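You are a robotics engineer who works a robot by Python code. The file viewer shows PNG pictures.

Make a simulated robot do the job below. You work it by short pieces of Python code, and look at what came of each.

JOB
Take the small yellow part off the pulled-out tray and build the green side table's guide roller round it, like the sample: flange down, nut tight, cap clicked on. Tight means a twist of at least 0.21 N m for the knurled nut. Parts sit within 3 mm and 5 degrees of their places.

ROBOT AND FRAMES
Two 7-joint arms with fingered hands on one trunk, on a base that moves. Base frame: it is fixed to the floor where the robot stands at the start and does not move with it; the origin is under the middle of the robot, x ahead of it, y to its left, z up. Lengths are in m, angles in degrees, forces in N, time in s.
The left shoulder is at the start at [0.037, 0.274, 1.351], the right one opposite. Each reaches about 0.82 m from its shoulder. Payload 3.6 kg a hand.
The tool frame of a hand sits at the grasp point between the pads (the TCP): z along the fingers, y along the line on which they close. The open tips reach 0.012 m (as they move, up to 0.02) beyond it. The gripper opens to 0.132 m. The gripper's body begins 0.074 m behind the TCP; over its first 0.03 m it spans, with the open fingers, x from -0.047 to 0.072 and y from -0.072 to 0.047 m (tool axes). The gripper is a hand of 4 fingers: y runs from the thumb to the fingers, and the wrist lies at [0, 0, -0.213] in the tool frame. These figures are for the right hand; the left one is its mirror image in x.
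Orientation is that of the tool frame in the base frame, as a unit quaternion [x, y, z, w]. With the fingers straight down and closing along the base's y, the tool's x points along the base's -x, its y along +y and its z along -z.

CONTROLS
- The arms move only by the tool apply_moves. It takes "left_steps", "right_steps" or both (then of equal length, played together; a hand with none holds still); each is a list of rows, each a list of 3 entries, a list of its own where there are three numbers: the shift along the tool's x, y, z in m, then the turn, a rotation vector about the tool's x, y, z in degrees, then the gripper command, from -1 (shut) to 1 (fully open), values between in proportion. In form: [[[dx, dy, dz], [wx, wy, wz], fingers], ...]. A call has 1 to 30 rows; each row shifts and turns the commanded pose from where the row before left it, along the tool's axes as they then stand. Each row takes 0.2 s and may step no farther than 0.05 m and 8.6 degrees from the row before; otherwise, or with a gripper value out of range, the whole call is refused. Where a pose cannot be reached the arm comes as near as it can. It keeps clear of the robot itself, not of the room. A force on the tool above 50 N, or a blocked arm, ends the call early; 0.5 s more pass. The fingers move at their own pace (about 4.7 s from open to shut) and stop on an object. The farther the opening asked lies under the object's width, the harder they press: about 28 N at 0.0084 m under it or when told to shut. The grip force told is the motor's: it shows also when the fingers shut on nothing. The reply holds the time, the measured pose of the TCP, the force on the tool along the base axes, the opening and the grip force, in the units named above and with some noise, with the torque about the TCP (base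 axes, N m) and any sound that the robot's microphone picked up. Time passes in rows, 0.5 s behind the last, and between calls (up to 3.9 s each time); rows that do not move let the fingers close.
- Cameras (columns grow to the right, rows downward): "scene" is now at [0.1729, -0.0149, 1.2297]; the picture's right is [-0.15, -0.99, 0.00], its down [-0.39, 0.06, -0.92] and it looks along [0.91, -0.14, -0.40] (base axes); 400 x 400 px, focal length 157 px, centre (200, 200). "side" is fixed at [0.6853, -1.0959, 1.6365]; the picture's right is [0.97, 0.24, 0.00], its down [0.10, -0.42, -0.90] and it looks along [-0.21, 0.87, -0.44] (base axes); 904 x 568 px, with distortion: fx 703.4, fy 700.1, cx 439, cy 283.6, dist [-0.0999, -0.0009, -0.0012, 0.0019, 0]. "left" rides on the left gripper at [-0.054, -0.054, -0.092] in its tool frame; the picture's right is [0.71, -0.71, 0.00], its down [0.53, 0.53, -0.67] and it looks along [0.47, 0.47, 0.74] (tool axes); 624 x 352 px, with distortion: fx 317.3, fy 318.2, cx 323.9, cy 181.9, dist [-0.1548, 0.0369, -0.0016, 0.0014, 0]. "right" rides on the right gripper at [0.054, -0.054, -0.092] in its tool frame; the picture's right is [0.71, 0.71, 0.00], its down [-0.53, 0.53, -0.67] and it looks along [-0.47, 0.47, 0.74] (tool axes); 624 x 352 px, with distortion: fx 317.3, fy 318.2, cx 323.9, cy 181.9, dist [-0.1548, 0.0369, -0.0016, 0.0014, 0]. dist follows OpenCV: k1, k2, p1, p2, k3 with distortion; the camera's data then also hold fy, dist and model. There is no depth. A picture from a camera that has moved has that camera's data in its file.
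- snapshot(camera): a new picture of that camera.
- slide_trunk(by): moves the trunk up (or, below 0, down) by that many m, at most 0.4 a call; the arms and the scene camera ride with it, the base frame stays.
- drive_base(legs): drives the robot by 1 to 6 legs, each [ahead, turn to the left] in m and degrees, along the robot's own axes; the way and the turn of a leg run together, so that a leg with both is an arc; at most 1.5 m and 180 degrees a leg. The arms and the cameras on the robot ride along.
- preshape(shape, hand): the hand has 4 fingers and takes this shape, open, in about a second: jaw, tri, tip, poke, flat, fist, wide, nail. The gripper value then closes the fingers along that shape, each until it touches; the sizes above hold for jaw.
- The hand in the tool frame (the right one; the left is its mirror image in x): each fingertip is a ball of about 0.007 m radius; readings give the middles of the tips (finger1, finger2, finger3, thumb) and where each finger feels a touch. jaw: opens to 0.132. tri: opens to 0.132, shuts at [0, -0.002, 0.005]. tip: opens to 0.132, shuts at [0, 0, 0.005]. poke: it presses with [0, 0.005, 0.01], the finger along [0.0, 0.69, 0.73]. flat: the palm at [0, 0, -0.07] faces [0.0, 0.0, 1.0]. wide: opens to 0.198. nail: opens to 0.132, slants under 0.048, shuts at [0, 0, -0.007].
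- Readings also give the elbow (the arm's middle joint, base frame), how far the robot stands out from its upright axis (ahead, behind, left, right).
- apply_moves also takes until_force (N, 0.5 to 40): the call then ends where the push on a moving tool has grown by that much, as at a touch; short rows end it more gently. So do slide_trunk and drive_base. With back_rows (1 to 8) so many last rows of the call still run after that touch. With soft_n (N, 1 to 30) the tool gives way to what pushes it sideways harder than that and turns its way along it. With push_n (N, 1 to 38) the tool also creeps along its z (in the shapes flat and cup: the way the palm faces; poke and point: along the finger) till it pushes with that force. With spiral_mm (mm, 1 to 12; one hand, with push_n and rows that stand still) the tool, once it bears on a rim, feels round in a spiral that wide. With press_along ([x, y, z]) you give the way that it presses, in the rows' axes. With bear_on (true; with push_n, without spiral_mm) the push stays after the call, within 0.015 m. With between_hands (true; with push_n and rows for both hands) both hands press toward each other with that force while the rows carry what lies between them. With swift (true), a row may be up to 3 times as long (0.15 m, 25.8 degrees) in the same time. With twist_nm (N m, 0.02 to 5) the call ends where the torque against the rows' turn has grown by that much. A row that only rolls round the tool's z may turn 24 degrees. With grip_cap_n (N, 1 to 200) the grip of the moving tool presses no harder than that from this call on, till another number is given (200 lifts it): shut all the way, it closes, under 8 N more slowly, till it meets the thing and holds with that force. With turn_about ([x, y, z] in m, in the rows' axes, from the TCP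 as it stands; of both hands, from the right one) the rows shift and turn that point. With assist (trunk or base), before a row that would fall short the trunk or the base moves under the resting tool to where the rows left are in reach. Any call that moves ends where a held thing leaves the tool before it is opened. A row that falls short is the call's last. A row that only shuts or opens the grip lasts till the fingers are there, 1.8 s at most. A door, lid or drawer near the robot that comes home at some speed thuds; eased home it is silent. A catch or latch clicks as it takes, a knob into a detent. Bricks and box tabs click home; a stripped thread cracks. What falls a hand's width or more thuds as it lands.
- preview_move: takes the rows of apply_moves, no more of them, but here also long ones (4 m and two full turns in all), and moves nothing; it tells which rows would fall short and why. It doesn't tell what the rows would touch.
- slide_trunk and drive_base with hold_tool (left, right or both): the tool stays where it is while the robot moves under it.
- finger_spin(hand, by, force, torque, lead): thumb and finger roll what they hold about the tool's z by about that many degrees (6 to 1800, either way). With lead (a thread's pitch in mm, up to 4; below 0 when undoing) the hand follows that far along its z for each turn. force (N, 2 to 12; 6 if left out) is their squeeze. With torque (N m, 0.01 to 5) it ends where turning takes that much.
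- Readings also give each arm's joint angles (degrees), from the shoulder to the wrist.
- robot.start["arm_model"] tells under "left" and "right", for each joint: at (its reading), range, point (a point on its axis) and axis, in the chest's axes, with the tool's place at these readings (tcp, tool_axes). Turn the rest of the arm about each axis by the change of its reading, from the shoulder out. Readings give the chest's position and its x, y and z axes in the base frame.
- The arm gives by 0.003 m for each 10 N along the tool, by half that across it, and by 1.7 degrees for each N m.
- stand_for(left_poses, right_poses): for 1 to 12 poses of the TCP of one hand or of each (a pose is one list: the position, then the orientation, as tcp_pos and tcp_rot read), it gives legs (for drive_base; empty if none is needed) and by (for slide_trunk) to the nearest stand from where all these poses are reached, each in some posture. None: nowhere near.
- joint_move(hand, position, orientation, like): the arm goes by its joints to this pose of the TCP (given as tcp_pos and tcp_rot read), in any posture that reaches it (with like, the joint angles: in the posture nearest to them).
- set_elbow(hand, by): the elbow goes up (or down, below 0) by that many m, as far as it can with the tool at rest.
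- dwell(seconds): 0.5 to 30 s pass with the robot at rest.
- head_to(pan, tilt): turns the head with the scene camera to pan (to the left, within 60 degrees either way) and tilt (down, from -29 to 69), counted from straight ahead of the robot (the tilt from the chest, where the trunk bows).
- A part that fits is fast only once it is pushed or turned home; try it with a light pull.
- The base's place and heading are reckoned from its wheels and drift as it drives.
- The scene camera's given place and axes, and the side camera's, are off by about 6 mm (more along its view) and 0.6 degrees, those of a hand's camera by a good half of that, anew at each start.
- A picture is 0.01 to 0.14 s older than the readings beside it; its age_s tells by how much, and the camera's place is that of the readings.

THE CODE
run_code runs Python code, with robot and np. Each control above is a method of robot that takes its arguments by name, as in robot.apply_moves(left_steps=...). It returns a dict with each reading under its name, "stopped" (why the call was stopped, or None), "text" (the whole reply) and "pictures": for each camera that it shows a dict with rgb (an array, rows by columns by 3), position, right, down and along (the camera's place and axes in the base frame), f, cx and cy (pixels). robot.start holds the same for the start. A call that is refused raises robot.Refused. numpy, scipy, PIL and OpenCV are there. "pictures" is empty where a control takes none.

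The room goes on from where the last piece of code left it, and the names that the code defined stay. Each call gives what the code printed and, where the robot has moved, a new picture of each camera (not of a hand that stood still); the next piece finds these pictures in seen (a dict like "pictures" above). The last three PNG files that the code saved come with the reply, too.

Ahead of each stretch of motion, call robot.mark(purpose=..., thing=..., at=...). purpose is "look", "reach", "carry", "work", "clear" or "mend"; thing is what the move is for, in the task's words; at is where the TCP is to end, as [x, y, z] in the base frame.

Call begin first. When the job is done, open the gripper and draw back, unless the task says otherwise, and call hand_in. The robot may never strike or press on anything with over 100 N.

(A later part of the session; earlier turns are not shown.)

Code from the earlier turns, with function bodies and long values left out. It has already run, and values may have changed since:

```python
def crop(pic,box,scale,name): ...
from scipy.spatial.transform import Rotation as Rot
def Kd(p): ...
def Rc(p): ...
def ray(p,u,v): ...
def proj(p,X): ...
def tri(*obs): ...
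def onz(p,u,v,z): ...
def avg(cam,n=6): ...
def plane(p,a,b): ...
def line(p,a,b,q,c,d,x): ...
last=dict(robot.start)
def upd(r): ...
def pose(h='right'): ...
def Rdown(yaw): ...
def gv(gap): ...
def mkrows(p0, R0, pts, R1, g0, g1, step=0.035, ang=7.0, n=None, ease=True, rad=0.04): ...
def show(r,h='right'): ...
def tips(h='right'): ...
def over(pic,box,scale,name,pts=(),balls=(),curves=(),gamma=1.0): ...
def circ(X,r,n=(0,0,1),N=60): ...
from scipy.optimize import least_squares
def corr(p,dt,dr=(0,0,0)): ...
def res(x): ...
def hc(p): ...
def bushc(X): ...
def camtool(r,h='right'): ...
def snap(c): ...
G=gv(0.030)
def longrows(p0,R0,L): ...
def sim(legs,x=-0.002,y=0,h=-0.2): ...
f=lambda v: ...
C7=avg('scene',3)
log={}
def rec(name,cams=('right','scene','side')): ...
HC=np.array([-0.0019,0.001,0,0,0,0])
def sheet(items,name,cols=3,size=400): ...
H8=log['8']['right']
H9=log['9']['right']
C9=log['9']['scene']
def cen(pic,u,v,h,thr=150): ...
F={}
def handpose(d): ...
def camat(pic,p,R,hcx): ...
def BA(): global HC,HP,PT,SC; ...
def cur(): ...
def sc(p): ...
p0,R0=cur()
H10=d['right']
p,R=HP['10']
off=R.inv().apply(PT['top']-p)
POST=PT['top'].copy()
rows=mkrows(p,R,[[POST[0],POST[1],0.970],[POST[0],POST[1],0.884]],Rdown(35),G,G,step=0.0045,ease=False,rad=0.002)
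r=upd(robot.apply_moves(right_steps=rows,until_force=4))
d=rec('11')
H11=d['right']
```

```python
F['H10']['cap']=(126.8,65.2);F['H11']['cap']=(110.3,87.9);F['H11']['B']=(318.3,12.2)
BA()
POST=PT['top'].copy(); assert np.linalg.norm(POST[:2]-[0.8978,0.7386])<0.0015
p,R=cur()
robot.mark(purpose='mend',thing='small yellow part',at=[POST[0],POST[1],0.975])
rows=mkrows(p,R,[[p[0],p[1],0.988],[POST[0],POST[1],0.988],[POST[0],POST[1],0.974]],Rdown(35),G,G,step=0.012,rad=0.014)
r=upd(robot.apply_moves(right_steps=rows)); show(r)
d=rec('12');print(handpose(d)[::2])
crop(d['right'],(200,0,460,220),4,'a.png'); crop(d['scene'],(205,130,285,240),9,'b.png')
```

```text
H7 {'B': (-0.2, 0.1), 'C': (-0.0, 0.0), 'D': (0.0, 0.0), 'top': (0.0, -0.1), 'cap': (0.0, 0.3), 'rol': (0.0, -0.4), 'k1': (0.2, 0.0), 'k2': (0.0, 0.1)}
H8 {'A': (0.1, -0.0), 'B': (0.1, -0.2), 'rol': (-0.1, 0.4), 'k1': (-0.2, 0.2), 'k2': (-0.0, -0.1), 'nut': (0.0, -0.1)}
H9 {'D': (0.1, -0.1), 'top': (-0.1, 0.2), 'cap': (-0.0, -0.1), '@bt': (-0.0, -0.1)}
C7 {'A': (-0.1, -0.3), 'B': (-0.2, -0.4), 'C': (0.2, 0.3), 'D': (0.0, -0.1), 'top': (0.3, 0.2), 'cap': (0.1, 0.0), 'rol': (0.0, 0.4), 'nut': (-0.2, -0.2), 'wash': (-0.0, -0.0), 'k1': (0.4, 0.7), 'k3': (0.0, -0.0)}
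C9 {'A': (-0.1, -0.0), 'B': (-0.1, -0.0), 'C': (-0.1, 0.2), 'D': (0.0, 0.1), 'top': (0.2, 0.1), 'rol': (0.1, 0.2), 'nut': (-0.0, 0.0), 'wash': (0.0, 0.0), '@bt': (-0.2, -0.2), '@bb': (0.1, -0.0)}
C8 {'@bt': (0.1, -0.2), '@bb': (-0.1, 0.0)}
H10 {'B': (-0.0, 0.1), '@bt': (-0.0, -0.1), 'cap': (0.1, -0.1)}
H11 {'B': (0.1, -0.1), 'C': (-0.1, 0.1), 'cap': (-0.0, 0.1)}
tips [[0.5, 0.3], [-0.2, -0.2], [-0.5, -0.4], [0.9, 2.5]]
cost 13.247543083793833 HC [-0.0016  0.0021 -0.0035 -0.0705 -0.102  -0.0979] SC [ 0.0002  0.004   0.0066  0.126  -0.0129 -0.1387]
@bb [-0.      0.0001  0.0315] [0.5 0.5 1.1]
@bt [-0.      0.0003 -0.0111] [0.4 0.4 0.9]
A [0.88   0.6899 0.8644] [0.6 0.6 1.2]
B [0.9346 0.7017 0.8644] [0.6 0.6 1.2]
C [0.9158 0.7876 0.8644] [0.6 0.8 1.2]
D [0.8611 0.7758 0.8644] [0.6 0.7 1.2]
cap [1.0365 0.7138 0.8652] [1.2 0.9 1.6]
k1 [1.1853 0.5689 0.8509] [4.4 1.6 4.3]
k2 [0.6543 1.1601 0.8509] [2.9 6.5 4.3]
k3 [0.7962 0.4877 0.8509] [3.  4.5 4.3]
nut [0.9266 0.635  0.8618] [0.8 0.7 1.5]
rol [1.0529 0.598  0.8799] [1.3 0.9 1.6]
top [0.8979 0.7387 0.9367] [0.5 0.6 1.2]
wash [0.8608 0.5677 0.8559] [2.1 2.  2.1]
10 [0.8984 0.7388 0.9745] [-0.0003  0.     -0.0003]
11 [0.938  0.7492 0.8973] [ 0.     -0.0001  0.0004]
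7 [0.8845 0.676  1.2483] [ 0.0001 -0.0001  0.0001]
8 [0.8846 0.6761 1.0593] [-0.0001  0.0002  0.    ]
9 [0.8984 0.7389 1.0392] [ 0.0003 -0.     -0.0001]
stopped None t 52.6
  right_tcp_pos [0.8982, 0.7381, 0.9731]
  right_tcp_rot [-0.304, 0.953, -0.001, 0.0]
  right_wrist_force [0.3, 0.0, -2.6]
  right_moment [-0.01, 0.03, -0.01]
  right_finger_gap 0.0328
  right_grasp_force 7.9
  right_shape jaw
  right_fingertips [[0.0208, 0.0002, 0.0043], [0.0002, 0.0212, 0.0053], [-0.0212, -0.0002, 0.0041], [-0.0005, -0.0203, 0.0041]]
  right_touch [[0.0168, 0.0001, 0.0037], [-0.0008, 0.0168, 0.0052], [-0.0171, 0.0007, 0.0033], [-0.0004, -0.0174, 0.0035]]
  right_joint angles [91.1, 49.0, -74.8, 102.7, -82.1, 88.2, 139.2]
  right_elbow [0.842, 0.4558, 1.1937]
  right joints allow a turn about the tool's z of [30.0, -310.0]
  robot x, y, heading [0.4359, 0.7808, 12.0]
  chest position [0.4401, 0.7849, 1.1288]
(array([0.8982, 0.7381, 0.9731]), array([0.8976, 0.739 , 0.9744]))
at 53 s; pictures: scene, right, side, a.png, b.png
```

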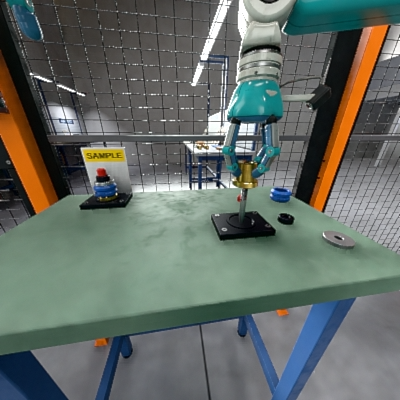

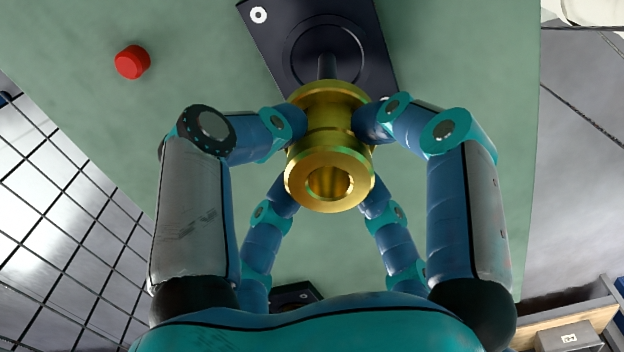

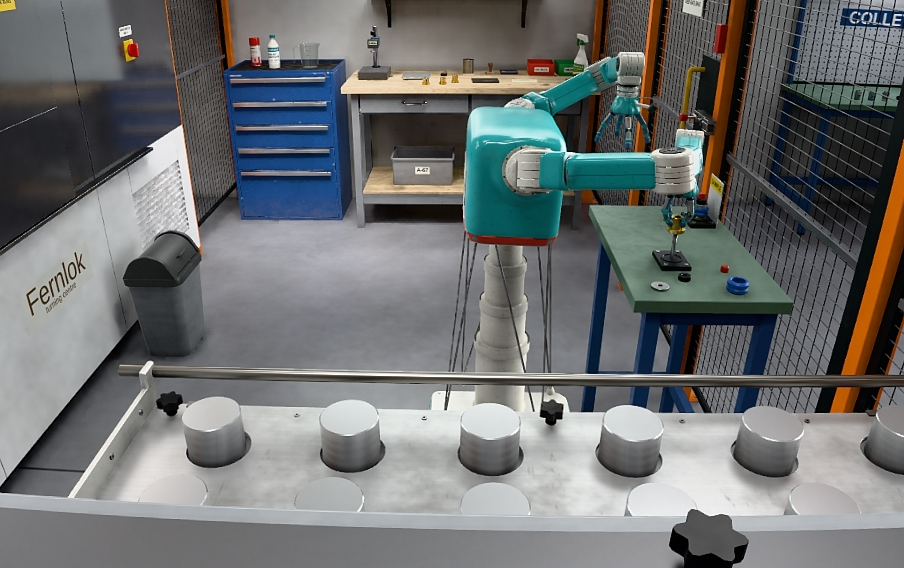

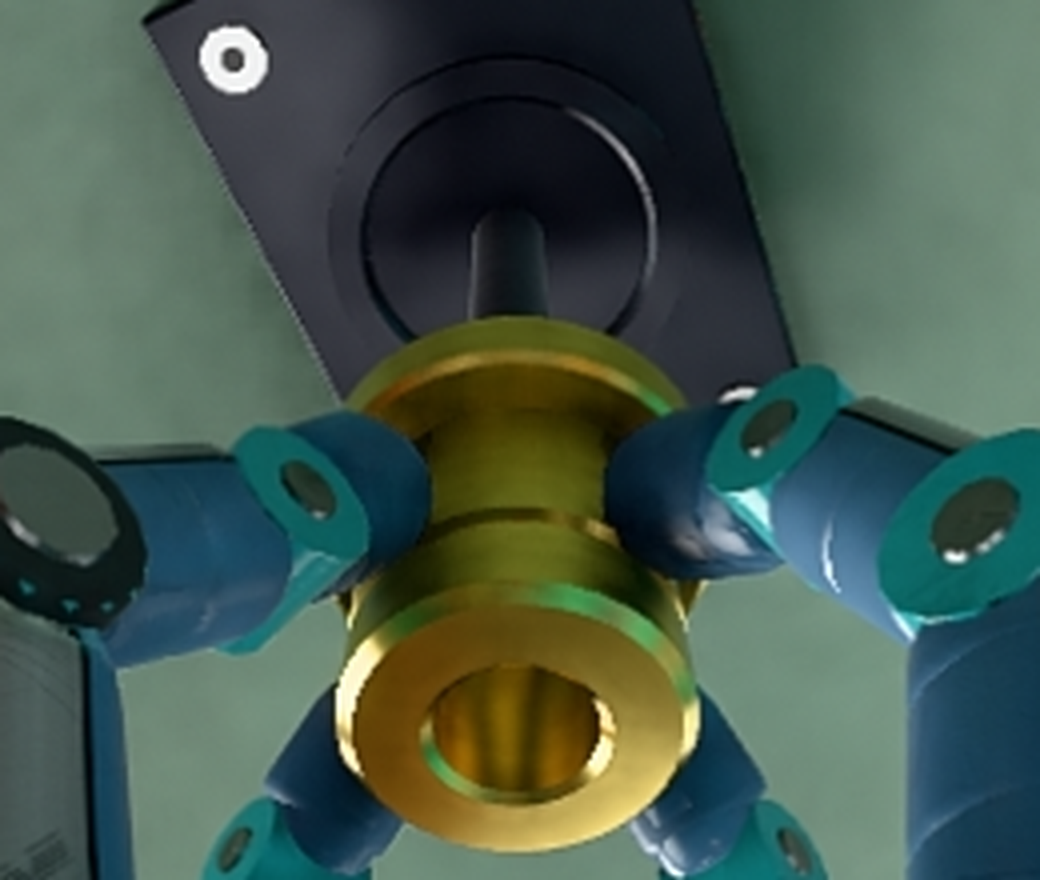

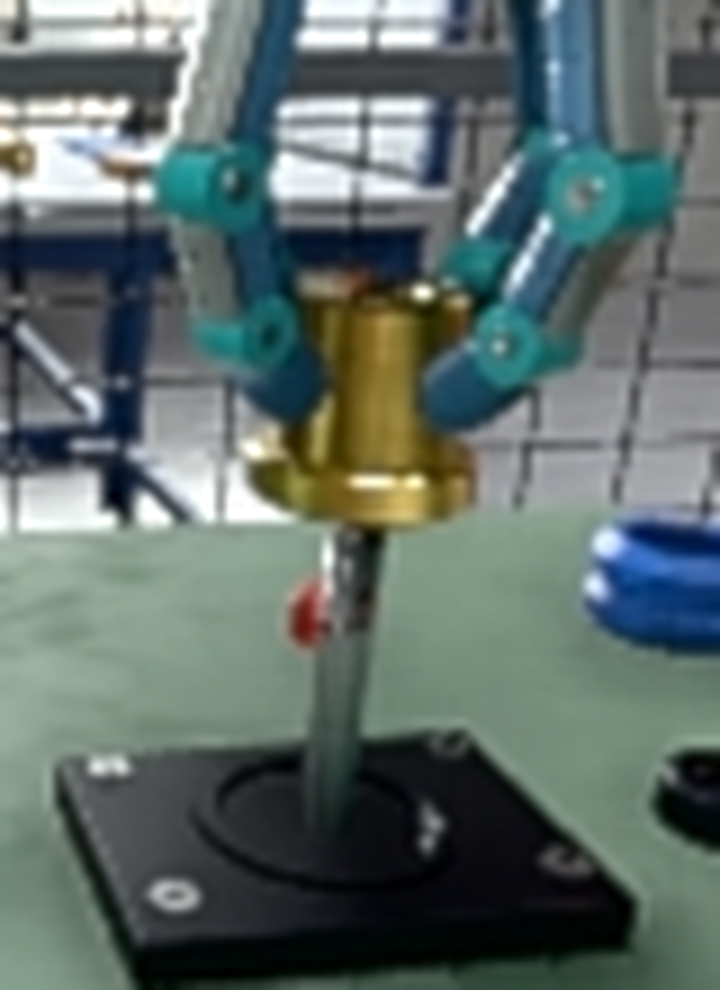

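```python
robot.mark(purpose='carry',thing='small yellow part',at=[POST[0],POST[1],0.893])
p,R=cur()
rows=mkrows(p,R,[[p[0]+0.0003,p[1]+0.0004,0.885]],Rdown(35),G,G,step=0.0045,ease=False)
r=upd(robot.apply_moves(right_steps=rows,until_force=5)); show(r)
d=rec('13');print(handpose(d)[::2])
over(d['right'],(200,0,460,260),4,'a.png',gamma=0.7); over(d['scene'],(200,160,290,245),10,'b.png',gamma=0.7)
```

```text
stopped stopped in row 9 (right hand): the force on the tool changed by as much as was asked; the commanded pose now lies on the row's line, as far along as the tool got t 55.0
  right_tcp_pos [0.897, 0.7393, 0.9416]
  right_tcp_rot [-0.299, 0.954, 0.0, 0.0]
  right_wrist_force [0.6, 0.3, -3.2]
  right_moment [0.01, 0.03, -0.01]
  right_finger_gap 0.0326
  right_grasp_force 8.1
  right_shape jaw
  right_fingertips [[0.0208, 0.0002, 0.0043], [0.0002, 0.0212, 0.0053], [-0.0218, 0.0002, 0.0049], [-0.0005, -0.0203, 0.0041]]
  right_touch [[0.0165, -0.0003, 0.0054], [0.0006, 0.017, 0.0054], [-0.0165, 0.0, 0.0048], [0.0, -0.0175, 0.0035]]
  right_joint angles [88.2, 48.1, -76.5, 103.0, -85.4, 85.7, 140.0]
  right_elbow [0.8428, 0.4554, 1.1764]
  right joints allow a turn about the tool's z of [30.0, -310.0]
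  robot x, y, heading [0.4359, 0.7808, 12.0]
  chest position [0.4399, 0.7848, 1.1288]
(array([0.897 , 0.7393, 0.9416]), array([0.8971, 0.7384, 0.9421]))
at 55 s; pictures: scene, right, side, a.png, b.png
```

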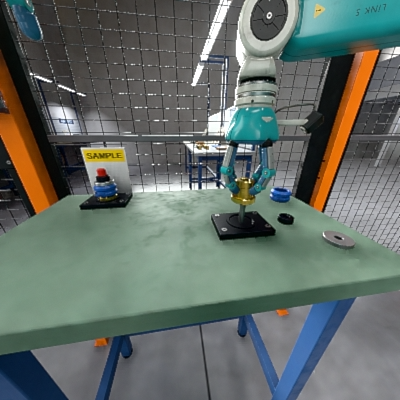

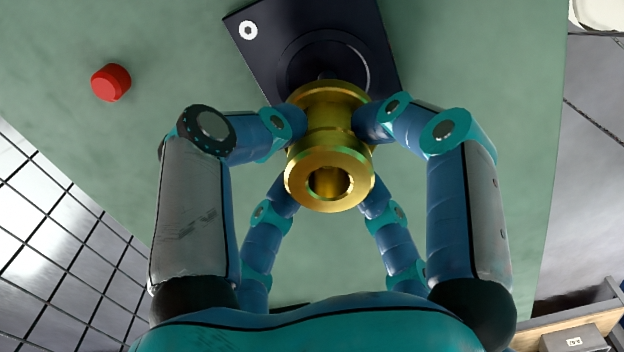

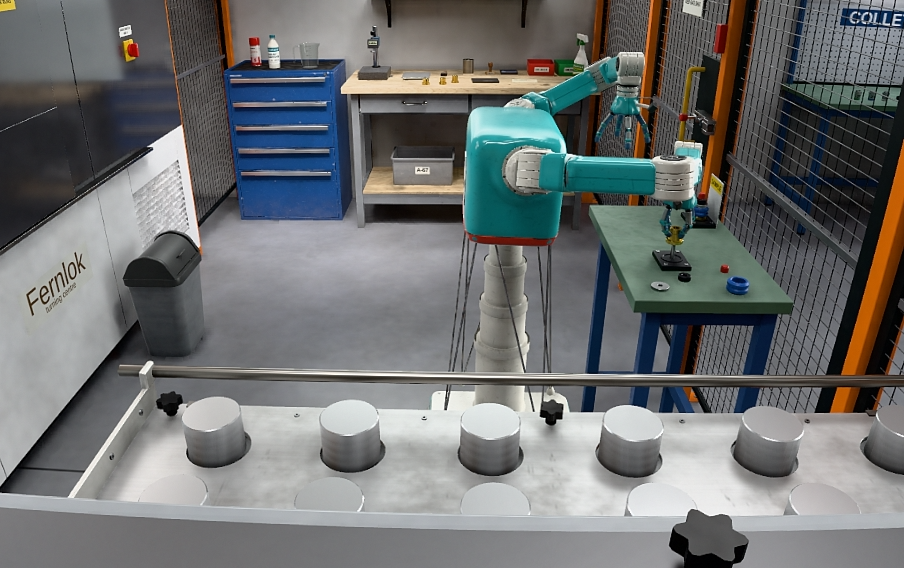

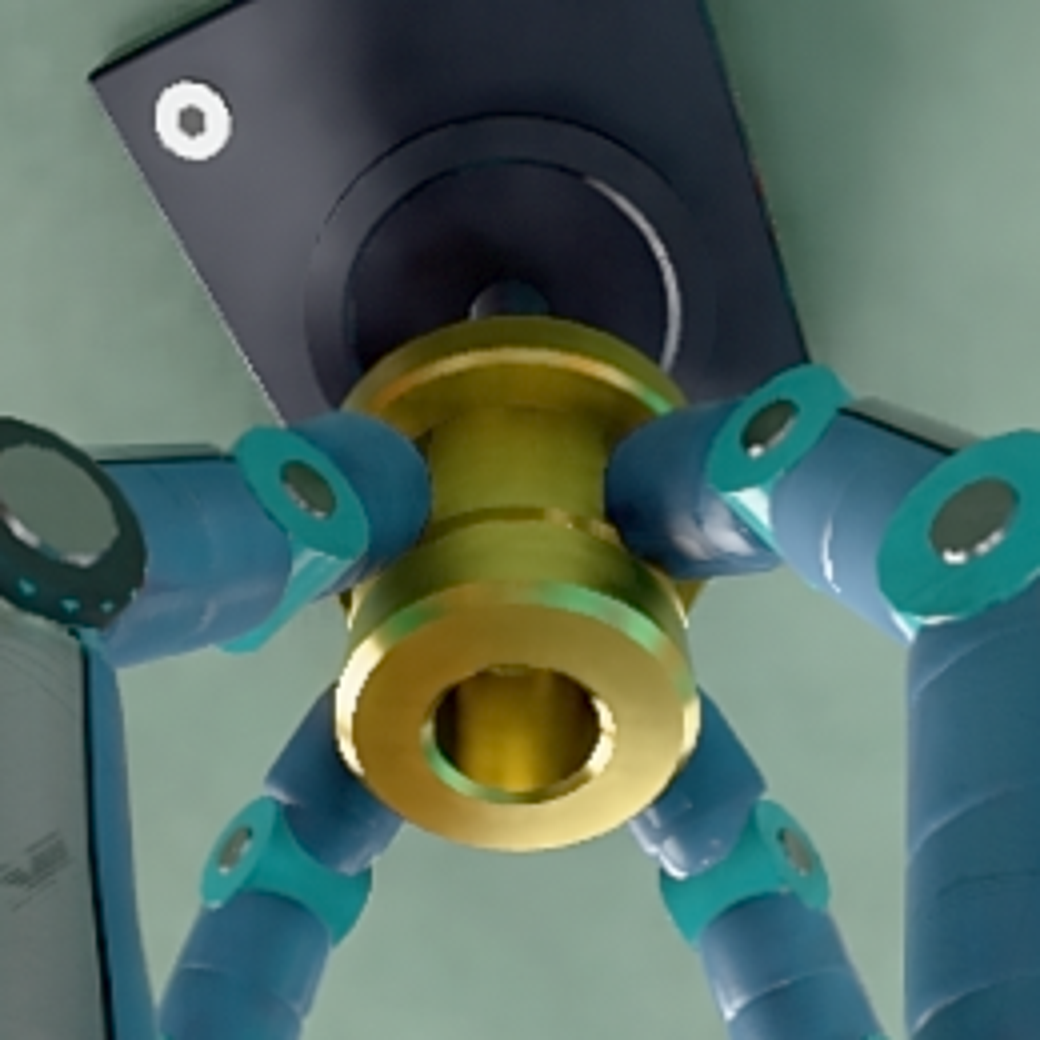

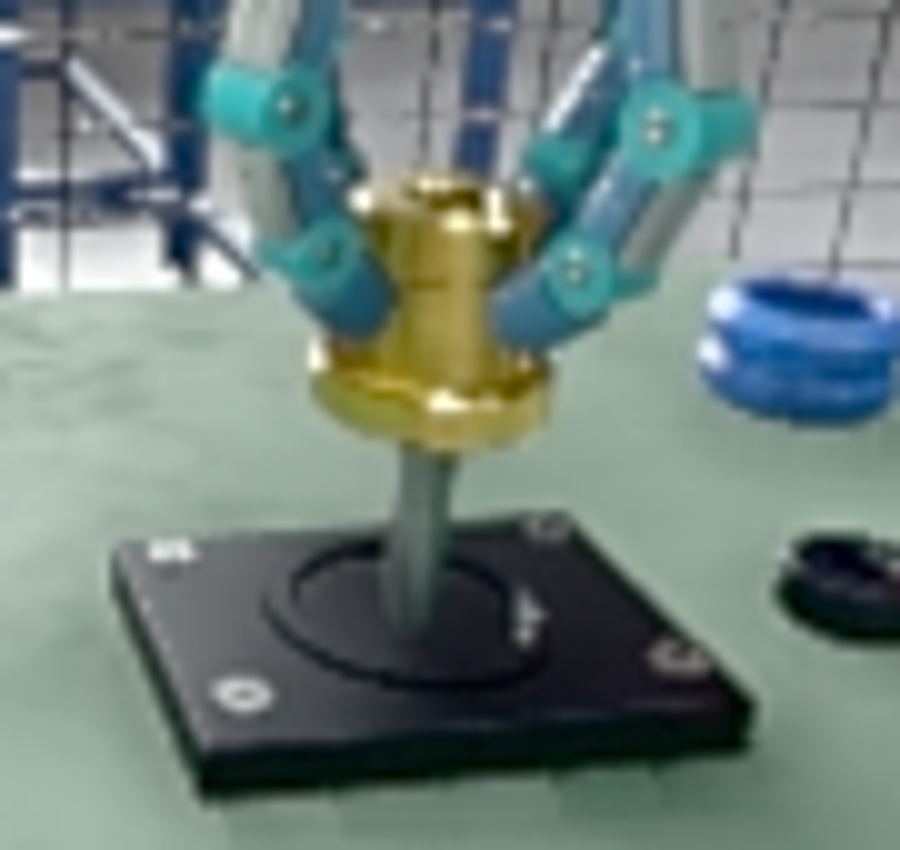

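```python
def locate(d,feats,verbose=True):
    p1,R1,p2,R2=handpose(d);p=(p1+p2)/2;R=R1*Rot.from_rotvec((R1.inv()*R2).as_rotvec()/2)
    X=[PT[n] for n in feats];U=np.array(list(feats.values()))
    def res(x):
        cam=camat(d['right'],p+x[:3]*1e-3,R*Rot.from_rotvec(np.radians(x[3:])),HC)
        return np.r_[x[:3]/0.5,x[3:]/0.07,((proj(cam,X)-U)/0.3).ravel()]
    s=least_squares(res,np.zeros(6))
    if verbose: print('readings',p,'shift mm',s.x[:3].round(2),'cost',round(s.cost,2))
    assert np.abs(s.x[:3]).max()<2.5 and s.cost<20
    return p+s.x[:3]*1e-3,R*Rot.from_rotvec(np.radians(s.x[3:]))
H13=d['right']
p,R=locate(d,{'B':cen(H13,247.7,29.7,13,170)});print(p,POST-p,np.degrees((Rdown(35).inv()*R).as_rotvec()))
print(locate(log['12'],{'B':cen(log['12']['right'],258,14.5,11)})[0])
```

```text
readings [0.8971 0.7389 0.9418] shift mm [ 0.55 -0.9  -0.05] cost 2.5
[0.8976 0.738  0.9418] [ 0.0003  0.0008 -0.0051] [0.0598 0.0444 0.1495]
readings [0.8979 0.7386 0.9737] shift mm [-0.32 -0.51 -0.17] cost 0.95
[0.8976 0.738  0.9736]
at 55 s; pictures: none, as the robot has not moved
```

```python
rows=mkrows(p,R,[[POST[0]+0.0002,POST[1],0.938],[POST[0]+0.0002,POST[1],0.886]],Rdown(35),G,G,step=0.004,ease=False,rad=0.001)
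r=upd(robot.apply_moves(right_steps=rows,until_force=6)); show(r)
d=rec('14');print(handpose(d)[::2])
over(d['right'],(200,0,460,260),4,'a.png',gamma=0.7); over(d['scene'],(200,160,290,245),10,'b.png',gamma=0.7)
```

```text
stopped stopped in row 14 (right hand): the force on the tool changed by as much as was asked; the commanded pose now lies on the row's line, as far along as the tool got t 58.2
  right_tcp_pos [0.8987, 0.7388, 0.8969]
  right_tcp_rot [-0.299, 0.954, -0.001, 0.0]
  right_wrist_force [-0.4, -2.6, -2.2]
  right_moment [-0.01, -0.03, -0.02]
  right_finger_gap 0.0339
  right_grasp_force 8.5
  right_shape jaw
  right_fingertips [[0.0208, 0.0002, 0.0043], [-0.0005, 0.0214, 0.0039], [-0.0205, 0.0005, 0.0038], [-0.0005, -0.0203, 0.0041]]
  right_touch [[0.0164, -0.0001, 0.0034], [0.0006, 0.0172, 0.0048], [-0.0165, -0.0001, 0.0041], [0.0006, -0.0173, 0.0045]]
  right_joint angles [84.2, 46.3, -79.1, 102.4, -90.2, 82.1, 140.4]
  right_elbow [0.8425, 0.4585, 1.15]
  right joints allow a turn about the tool's z of [30.0, -310.0]
  robot x, y, heading [0.4359, 0.7808, 12.0]
  chest position [0.4399, 0.7845, 1.1288]
(array([0.8987, 0.7388, 0.8969]), array([0.8969, 0.738 , 0.8964]))
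at 58 s; pictures: scene, right, side, a.png, b.png
```

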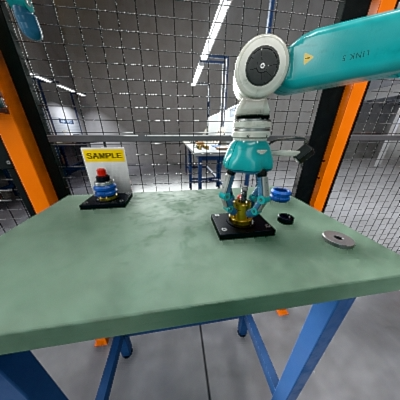

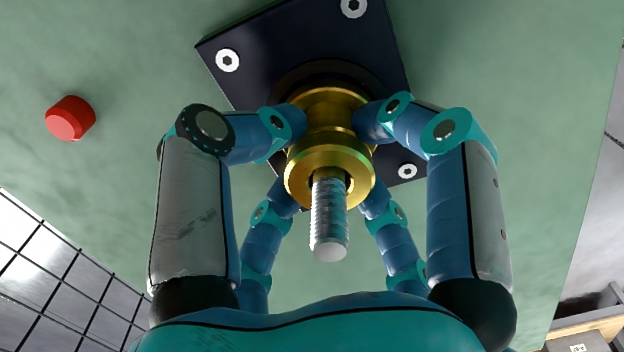

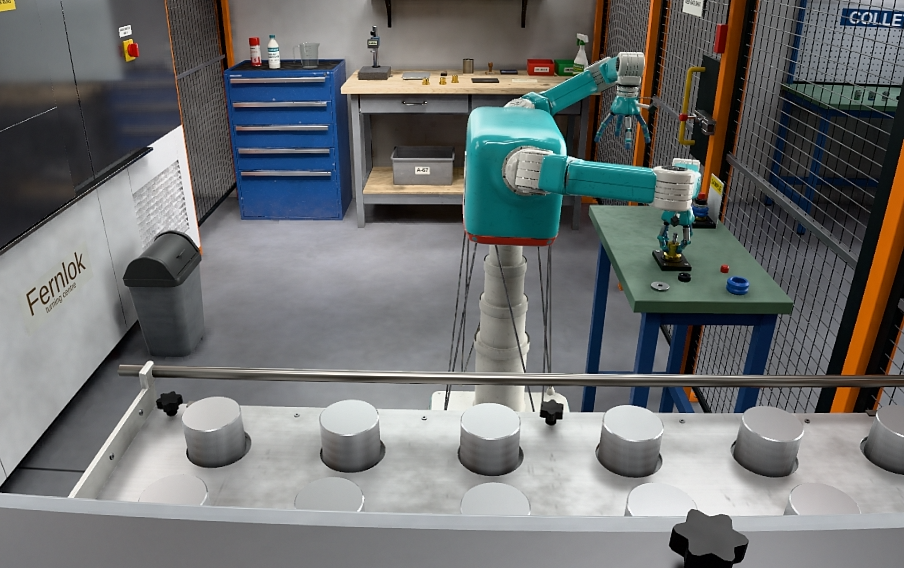

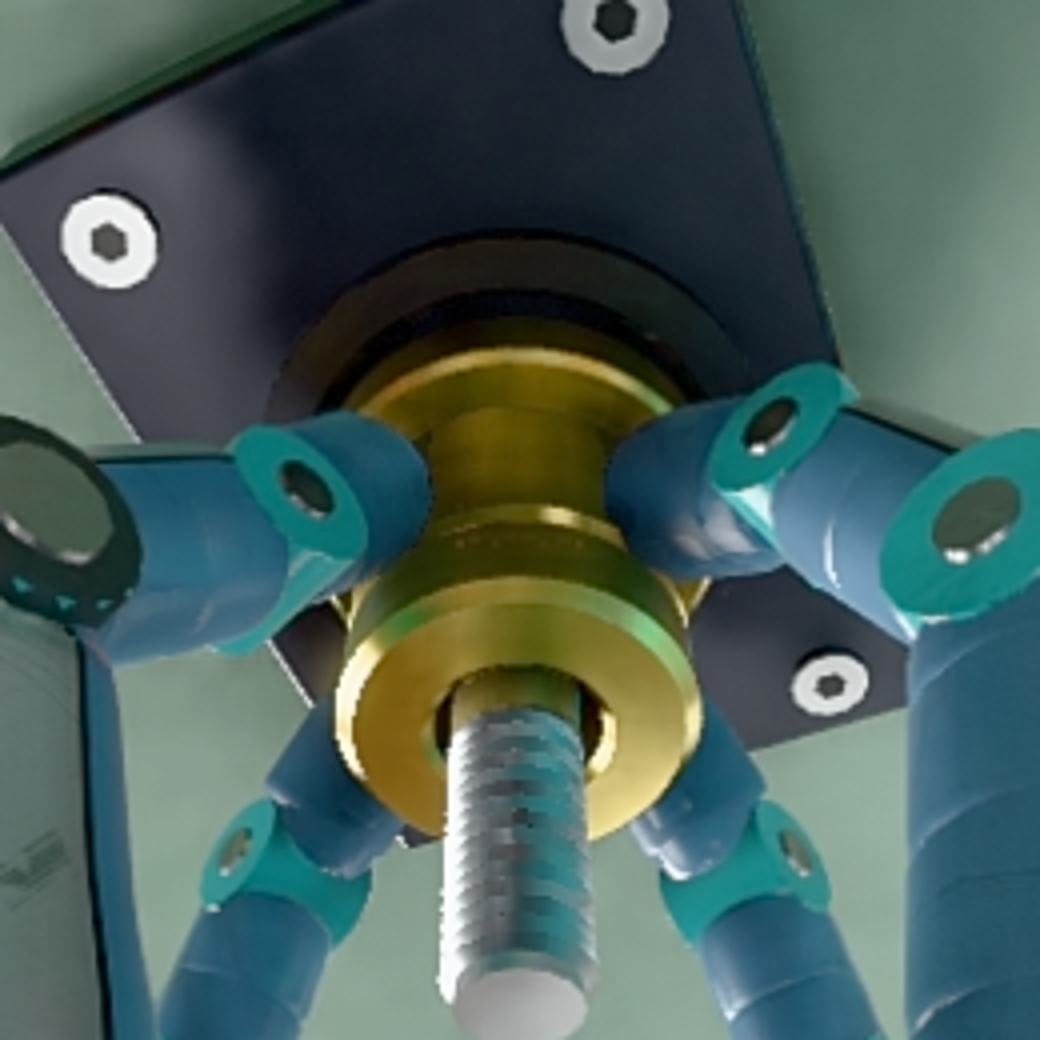

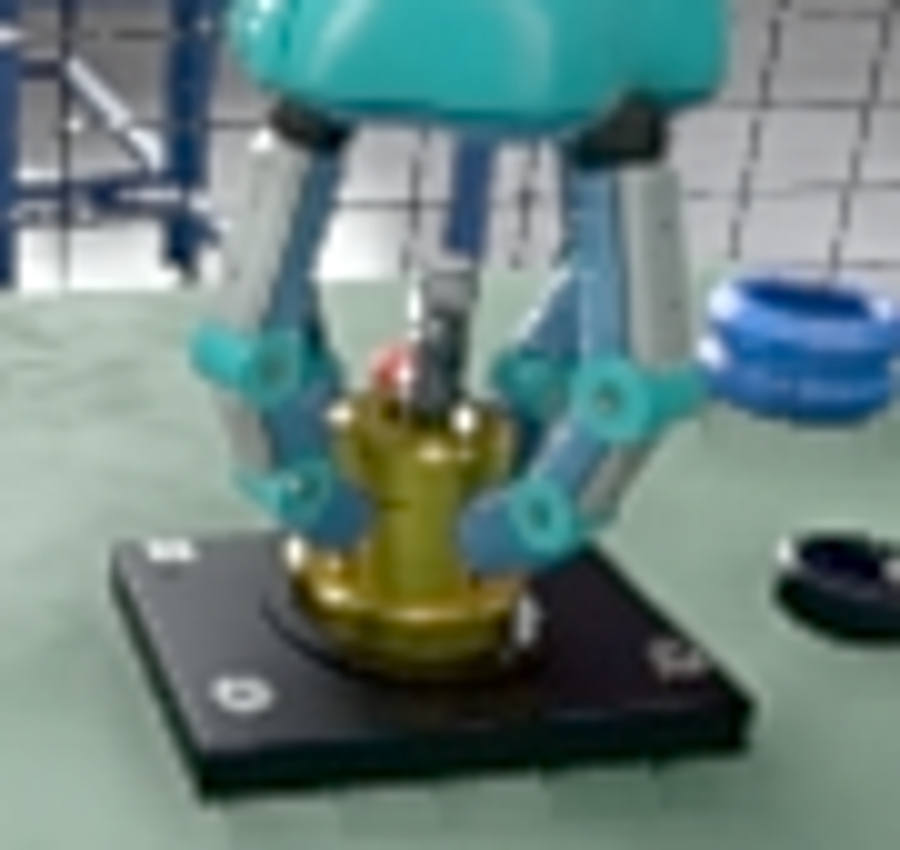

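```python
H14=d['right']
q=lambda x,y:(200+x/4-.5,y/4-.5)
F['H14']={'B':cen(H14,226.8,60,15,170),'A':q(615,20),'D':cen(H14,406.7,170.7,12,150),'top':q(521,1006),'cap':(60.5,125.5)}
sheet([(H14,*F['H14'][n],30) for n in F['H14']],'b.png')
p,R=locate(d,{k:F['H14'][k] for k in 'ABD'});print(p)
cam=camat(H14,p,R,HC);print(proj(cam,[PT['top'],PT['cap']]))
zz=lambda z:np.array([POST[0],POST[1],z])
over(cam,(250,40,410,280),5,'a.png',gamma=0.5,curves=[circ(zz(0.866),0.0305),circ(zz(0.866),0.0245),circ(p+R.apply([0,0,0.031]),0.023),circ(p+R.apply([0,0,0.022]),0.023),circ(p+R.apply([0,0,-0.011]),0.015)])
```

```text
readings [0.8978 0.7384 0.8966] shift mm [-0.02 -0.36  0.15] cost 1.58
[0.8978 0.7381 0.8968]
[[329.8664 248.4752]
 [ 59.4623 127.4819]]
at 58 s; pictures: b.png, a.png
```

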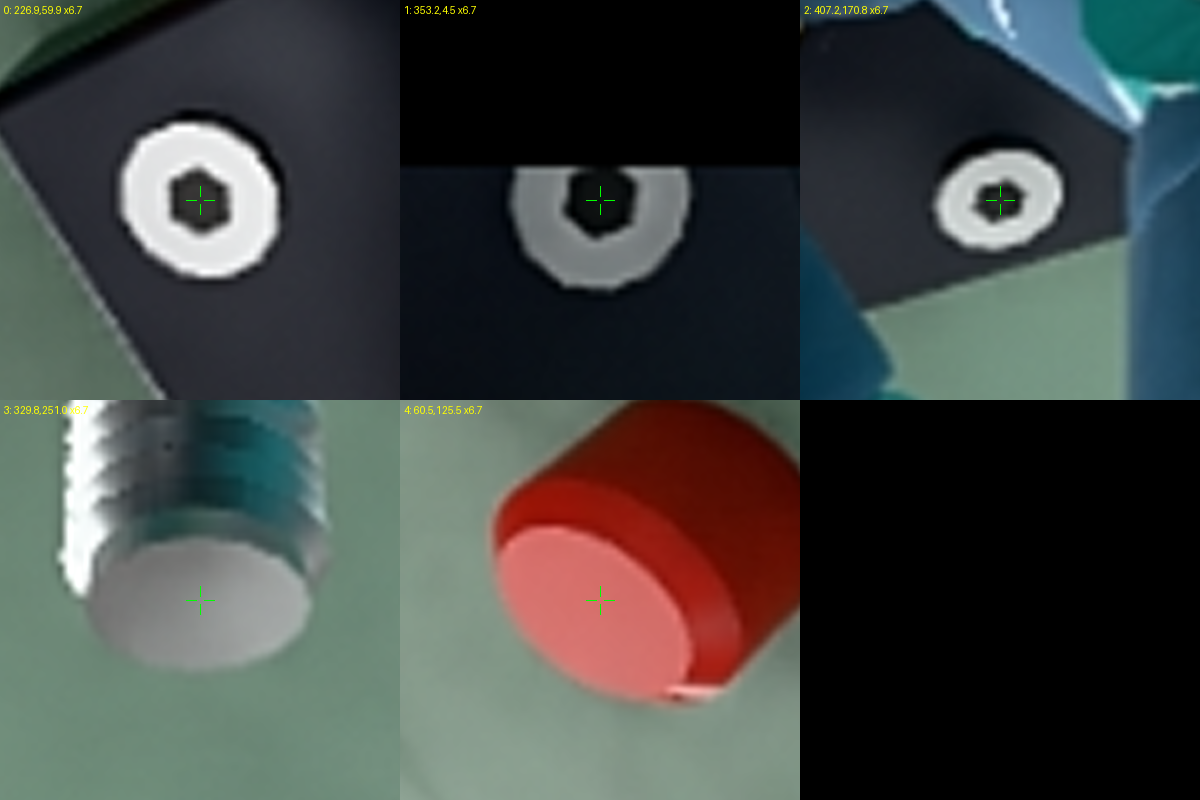

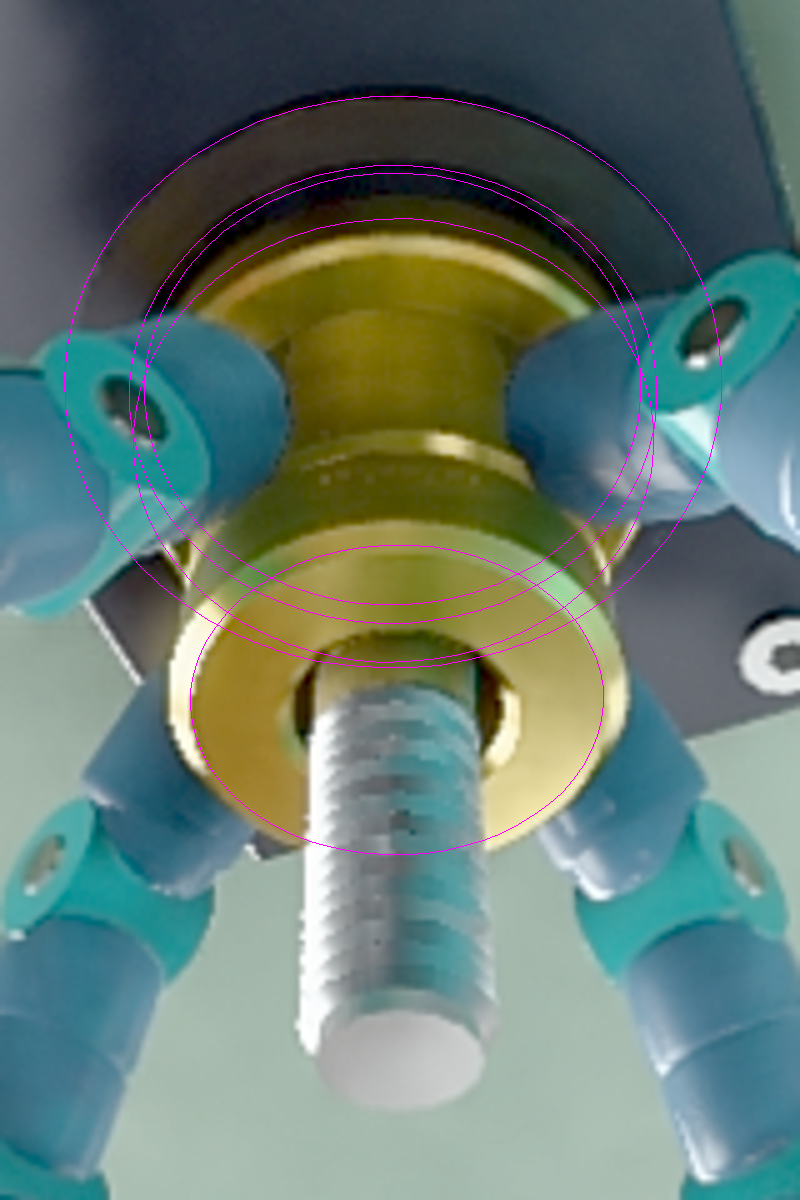

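```python
def rel(R,ds,g): return [[R.inv().apply(x).tolist(),[0,0,0],g] for x in ds]
robot.mark(purpose='work',thing='small yellow part',at=[POST[0],POST[1],0.893])
rows=rel(R,[[-0.0001,-0.0007,0],[-0.0001,-0.0007,-0.0005]]+[[0,0,-0.001]]*9,G)
r=upd(robot.apply_moves(right_steps=rows,until_force=6)); show(r)
d=rec('15');print(handpose(d)[::2])
over(d['right'],(200,0,460,280),4,'a.png',gamma=0.6); over(d['scene'],(200,160,290,245),10,'b.png',gamma=0.7)
```

```text
stopped stopped in row 8 (right hand): the force on the tool changed by as much as was asked; the commanded pose now lies on the row's line, as far along as the tool got t 60.3
  right_tcp_pos [0.8979, 0.7379, 0.8944]
  right_tcp_rot [-0.299, 0.954, 0.0, 0.0]
  right_wrist_force [0.3, 0.0, -1.1]
  right_moment [0.01, 0.01, 0.03]
  right_finger_gap 0.0321
  right_grasp_force 8.2
  right_shape jaw
  right_fingertips [[0.0208, 0.0002, 0.0043], [0.0009, 0.0226, 0.0057], [-0.0209, 0.0006, 0.0056], [-0.0005, -0.0203, 0.0041]]
  right_touch [[0.0174, -0.0004, 0.004], [-0.0002, 0.0174, 0.0051], [-0.0168, -0.0005, 0.0051], [0.0002, -0.0177, 0.0041]]
  right_joint angles [83.8, 46.5, -79.1, 102.7, -90.4, 81.8, 140.3]
  right_elbow [0.8399, 0.4541, 1.1517]
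  right joints allow a turn about the tool's z of [30.0, -310.0]
  robot x, y, heading [0.4359, 0.7808, 12.0]
  chest position [0.4399, 0.7849, 1.1288]
(array([0.8979, 0.7379, 0.8944]), array([0.8978, 0.7372, 0.8952]))
at 60 s; pictures: scene, side, a.png, b.png
```

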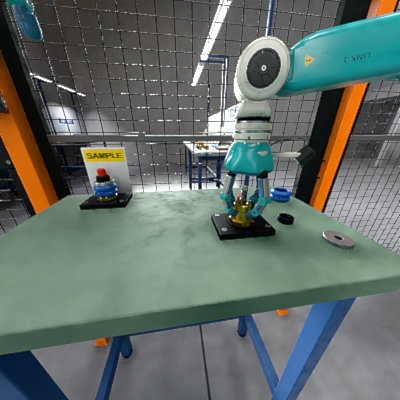

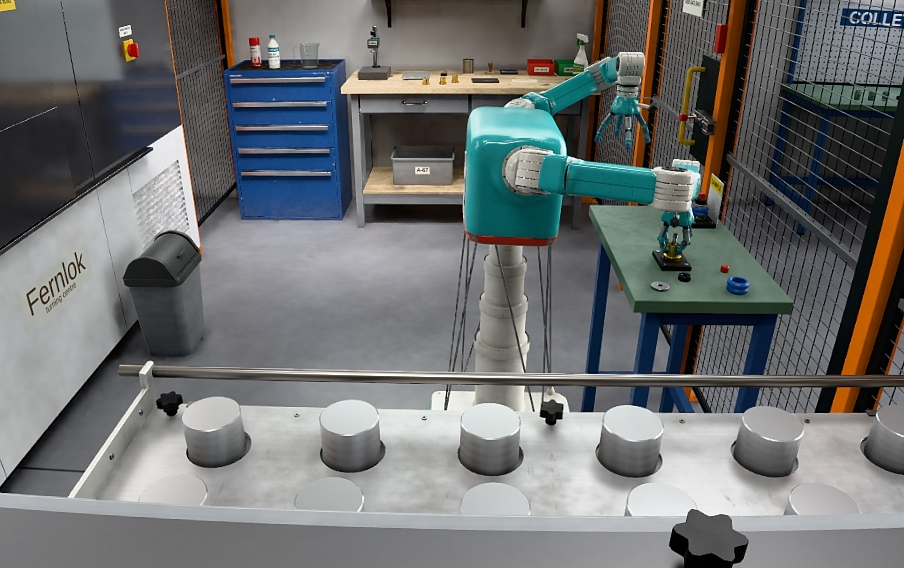

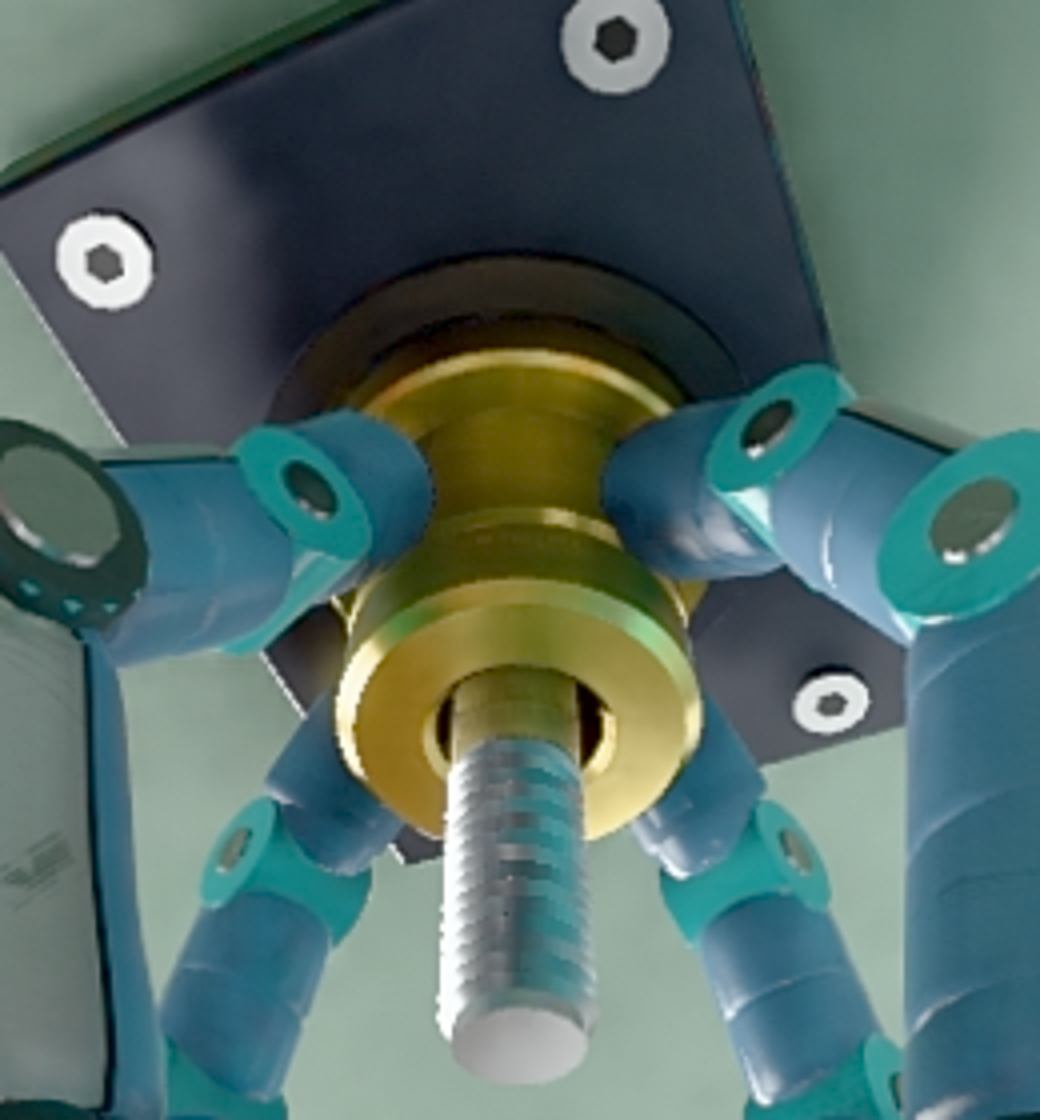

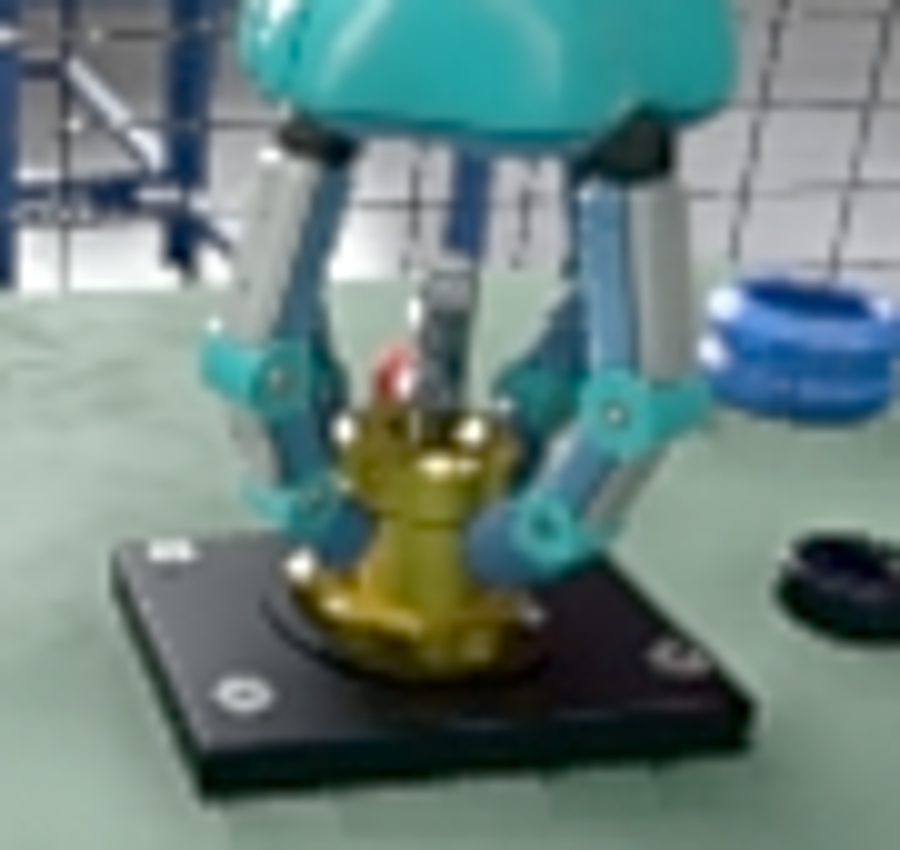

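```python
F['H14'].update(top=(329.6,251.4),cap=(59.7,127.4))
H15=d['right']
F['H15']={'B':cen(H15,225.8,65,15,170),'A':q(616,38),'D':cen(H15,407.2,175.5,12,150),'top':q(520,1045),'@bt':(329.4,183.0)}
BA()
def cyl(X,r,h): return [circ(X,r),circ(np.array(X)-[0,0,h],r)]
c8=camat(H8,*HP['8'],HC);c14=camat(H14,*HP['14'],HC)
ZT=0.852
rc=[circ(PT['rol'],0.018)]+cyl(PT['rol']-[0,0,0.004],0.029,PT['rol'][2]-0.008-ZT)
wc=[circ(PT['wash'],0.007)]+cyl(PT['wash'],0.023,0.004)
nc=[circ(PT['nut'],0.007)]+cyl(PT['nut'],0.016,0.011)
cc=[circ(PT['cap'],0.008)]+cyl(PT['cap']-[0,0,0.003],0.010,0.012)
sheet([(c8,138,60,42,0.8,rc),(sc(C9),280,194,16,0.8,rc),(c8,262,12,25,0.6,nc),(sc(C9),285,218,14,0.6,nc),(sc(C7),309,306,20,1,wc),(sc(C9),338,238,22,1,wc),(c14,69,117,34,1,cc),(sc(C9),105,188,24,0.7),(H9,303,275,36,0.7)],'a.png')
```

```text
H7 {'B': (-0.1, -0.0), 'C': (-0.0, -0.1), 'D': (-0.1, 0.1), 'top': (0.0, 0.1), 'cap': (0.0, 0.3), 'rol': (0.1, -0.4), 'k1': (0.2, 0.1), 'k2': (0.1, 0.1)}
H8 {'A': (0.1, 0.1), 'B': (0.2, -0.3), 'rol': (-0.1, 0.4), 'k1': (-0.2, 0.2), 'k2': (-0.1, -0.1), 'nut': (0.0, -0.1)}
H9 {'D': (-0.0, -0.2), 'top': (-0.1, 0.4), 'cap': (0.0, -0.2), '@bt': (-0.0, -0.0)}
C7 {'A': (-0.1, -0.3), 'B': (-0.1, -0.4), 'C': (0.2, 0.3), 'D': (0.0, -0.1), 'top': (0.4, 0.0), 'cap': (0.0, 0.1), 'rol': (0.0, 0.4), 'nut': (-0.2, -0.2), 'wash': (-0.1, -0.0), 'k1': (0.4, 0.7), 'k3': (0.0, -0.0)}
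C9 {'A': (-0.2, 0.1), 'B': (-0.1, 0.0), 'C': (-0.1, 0.3), 'D': (-0.0, 0.1), 'top': (0.2, -0.2), 'rol': (0.1, 0.2), 'nut': (-0.0, 0.0), 'wash': (0.0, 0.0), '@bt': (-0.3, -0.1), '@bb': (0.0, -0.0)}
C8 {'@bt': (0.1, -0.2), '@bb': (-0.1, 0.0)}
H10 {'B': (0.0, 0.1), '@bt': (-0.0, -0.0), 'cap': (0.1, -0.1)}
H11 {'B': (0.2, -0.2), 'C': (-0.3, 0.2), 'cap': (-0.0, 0.1)}
H14 {'B': (-0.1, 0.2), 'A': (0.0, -0.1), 'D': (0.0, 0.1), 'top': (0.0, -0.1), 'cap': (-0.0, -0.0)}
H15 {'B': (-0.0, -0.0), 'A': (-0.1, 0.1), 'D': (0.2, -0.0), 'top': (-0.0, -0.1), '@bt': (-0.0, -0.1)}
tips [[0.7, 0.2], [-0.2, -0.2], [-0.6, -0.4], [0.7, 2.3]]
cost 16.77594927033635 HC [-0.0015  0.002  -0.0033 -0.1159 -0.126  -0.1266] SC [ 0.0005  0.003   0.0069  0.0424 -0.05   -0.0882]
@bb [0.     0.0001 0.0312] [0.5 0.5 1.1]
@bt [ 0.      0.0003 -0.0112] [0.4 0.4 0.9]
A [0.8801 0.6901 0.8647] [0.5 0.6 1.1]
B [0.9346 0.7018 0.8647] [0.5 0.6 1.1]
C [0.9159 0.7876 0.8647] [0.5 0.7 1.1]
D [0.8615 0.7759 0.8647] [0.5 0.7 1.1]
cap [1.0369 0.7142 0.8647] [0.9 0.8 1.3]
k1 [1.1856 0.5692 0.8508] [4.2 1.6 4.3]
k2 [0.6546 1.1603 0.8508] [2.9 6.5 4.3]
k3 [0.7966 0.4876 0.8508] [3.  4.4 4.3]
nut [0.9266 0.6353 0.8622] [0.7 0.7 1.4]
rol [1.053  0.5984 0.88  ] [1.1 0.9 1.6]
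top [0.898  0.7389 0.9377] [0.4 0.6 1. ]
wash [0.8609 0.5681 0.8563] [2.1 1.9 2.1]
10 [0.8984 0.7388 0.9746] [-0.0003  0.0001 -0.0002]
11 [0.938  0.7493 0.8974] [0.     0.     0.0005]
14 [0.8979 0.7383 0.8968] [ 0.0001 -0.0001  0.0002]
15 [0.8977 0.7371 0.8943] [-0.0002 -0.0004 -0.0005]
7 [0.8844 0.6761 1.2483] [ 0. -0.  0.]
8 [0.8846 0.6763 1.0593] [-0.0002  0.0004  0.    ]
9 [0.8985 0.7391 1.0393] [ 0.0004  0.0002 -0.    ]
at 60 s; pictures: a.png
```

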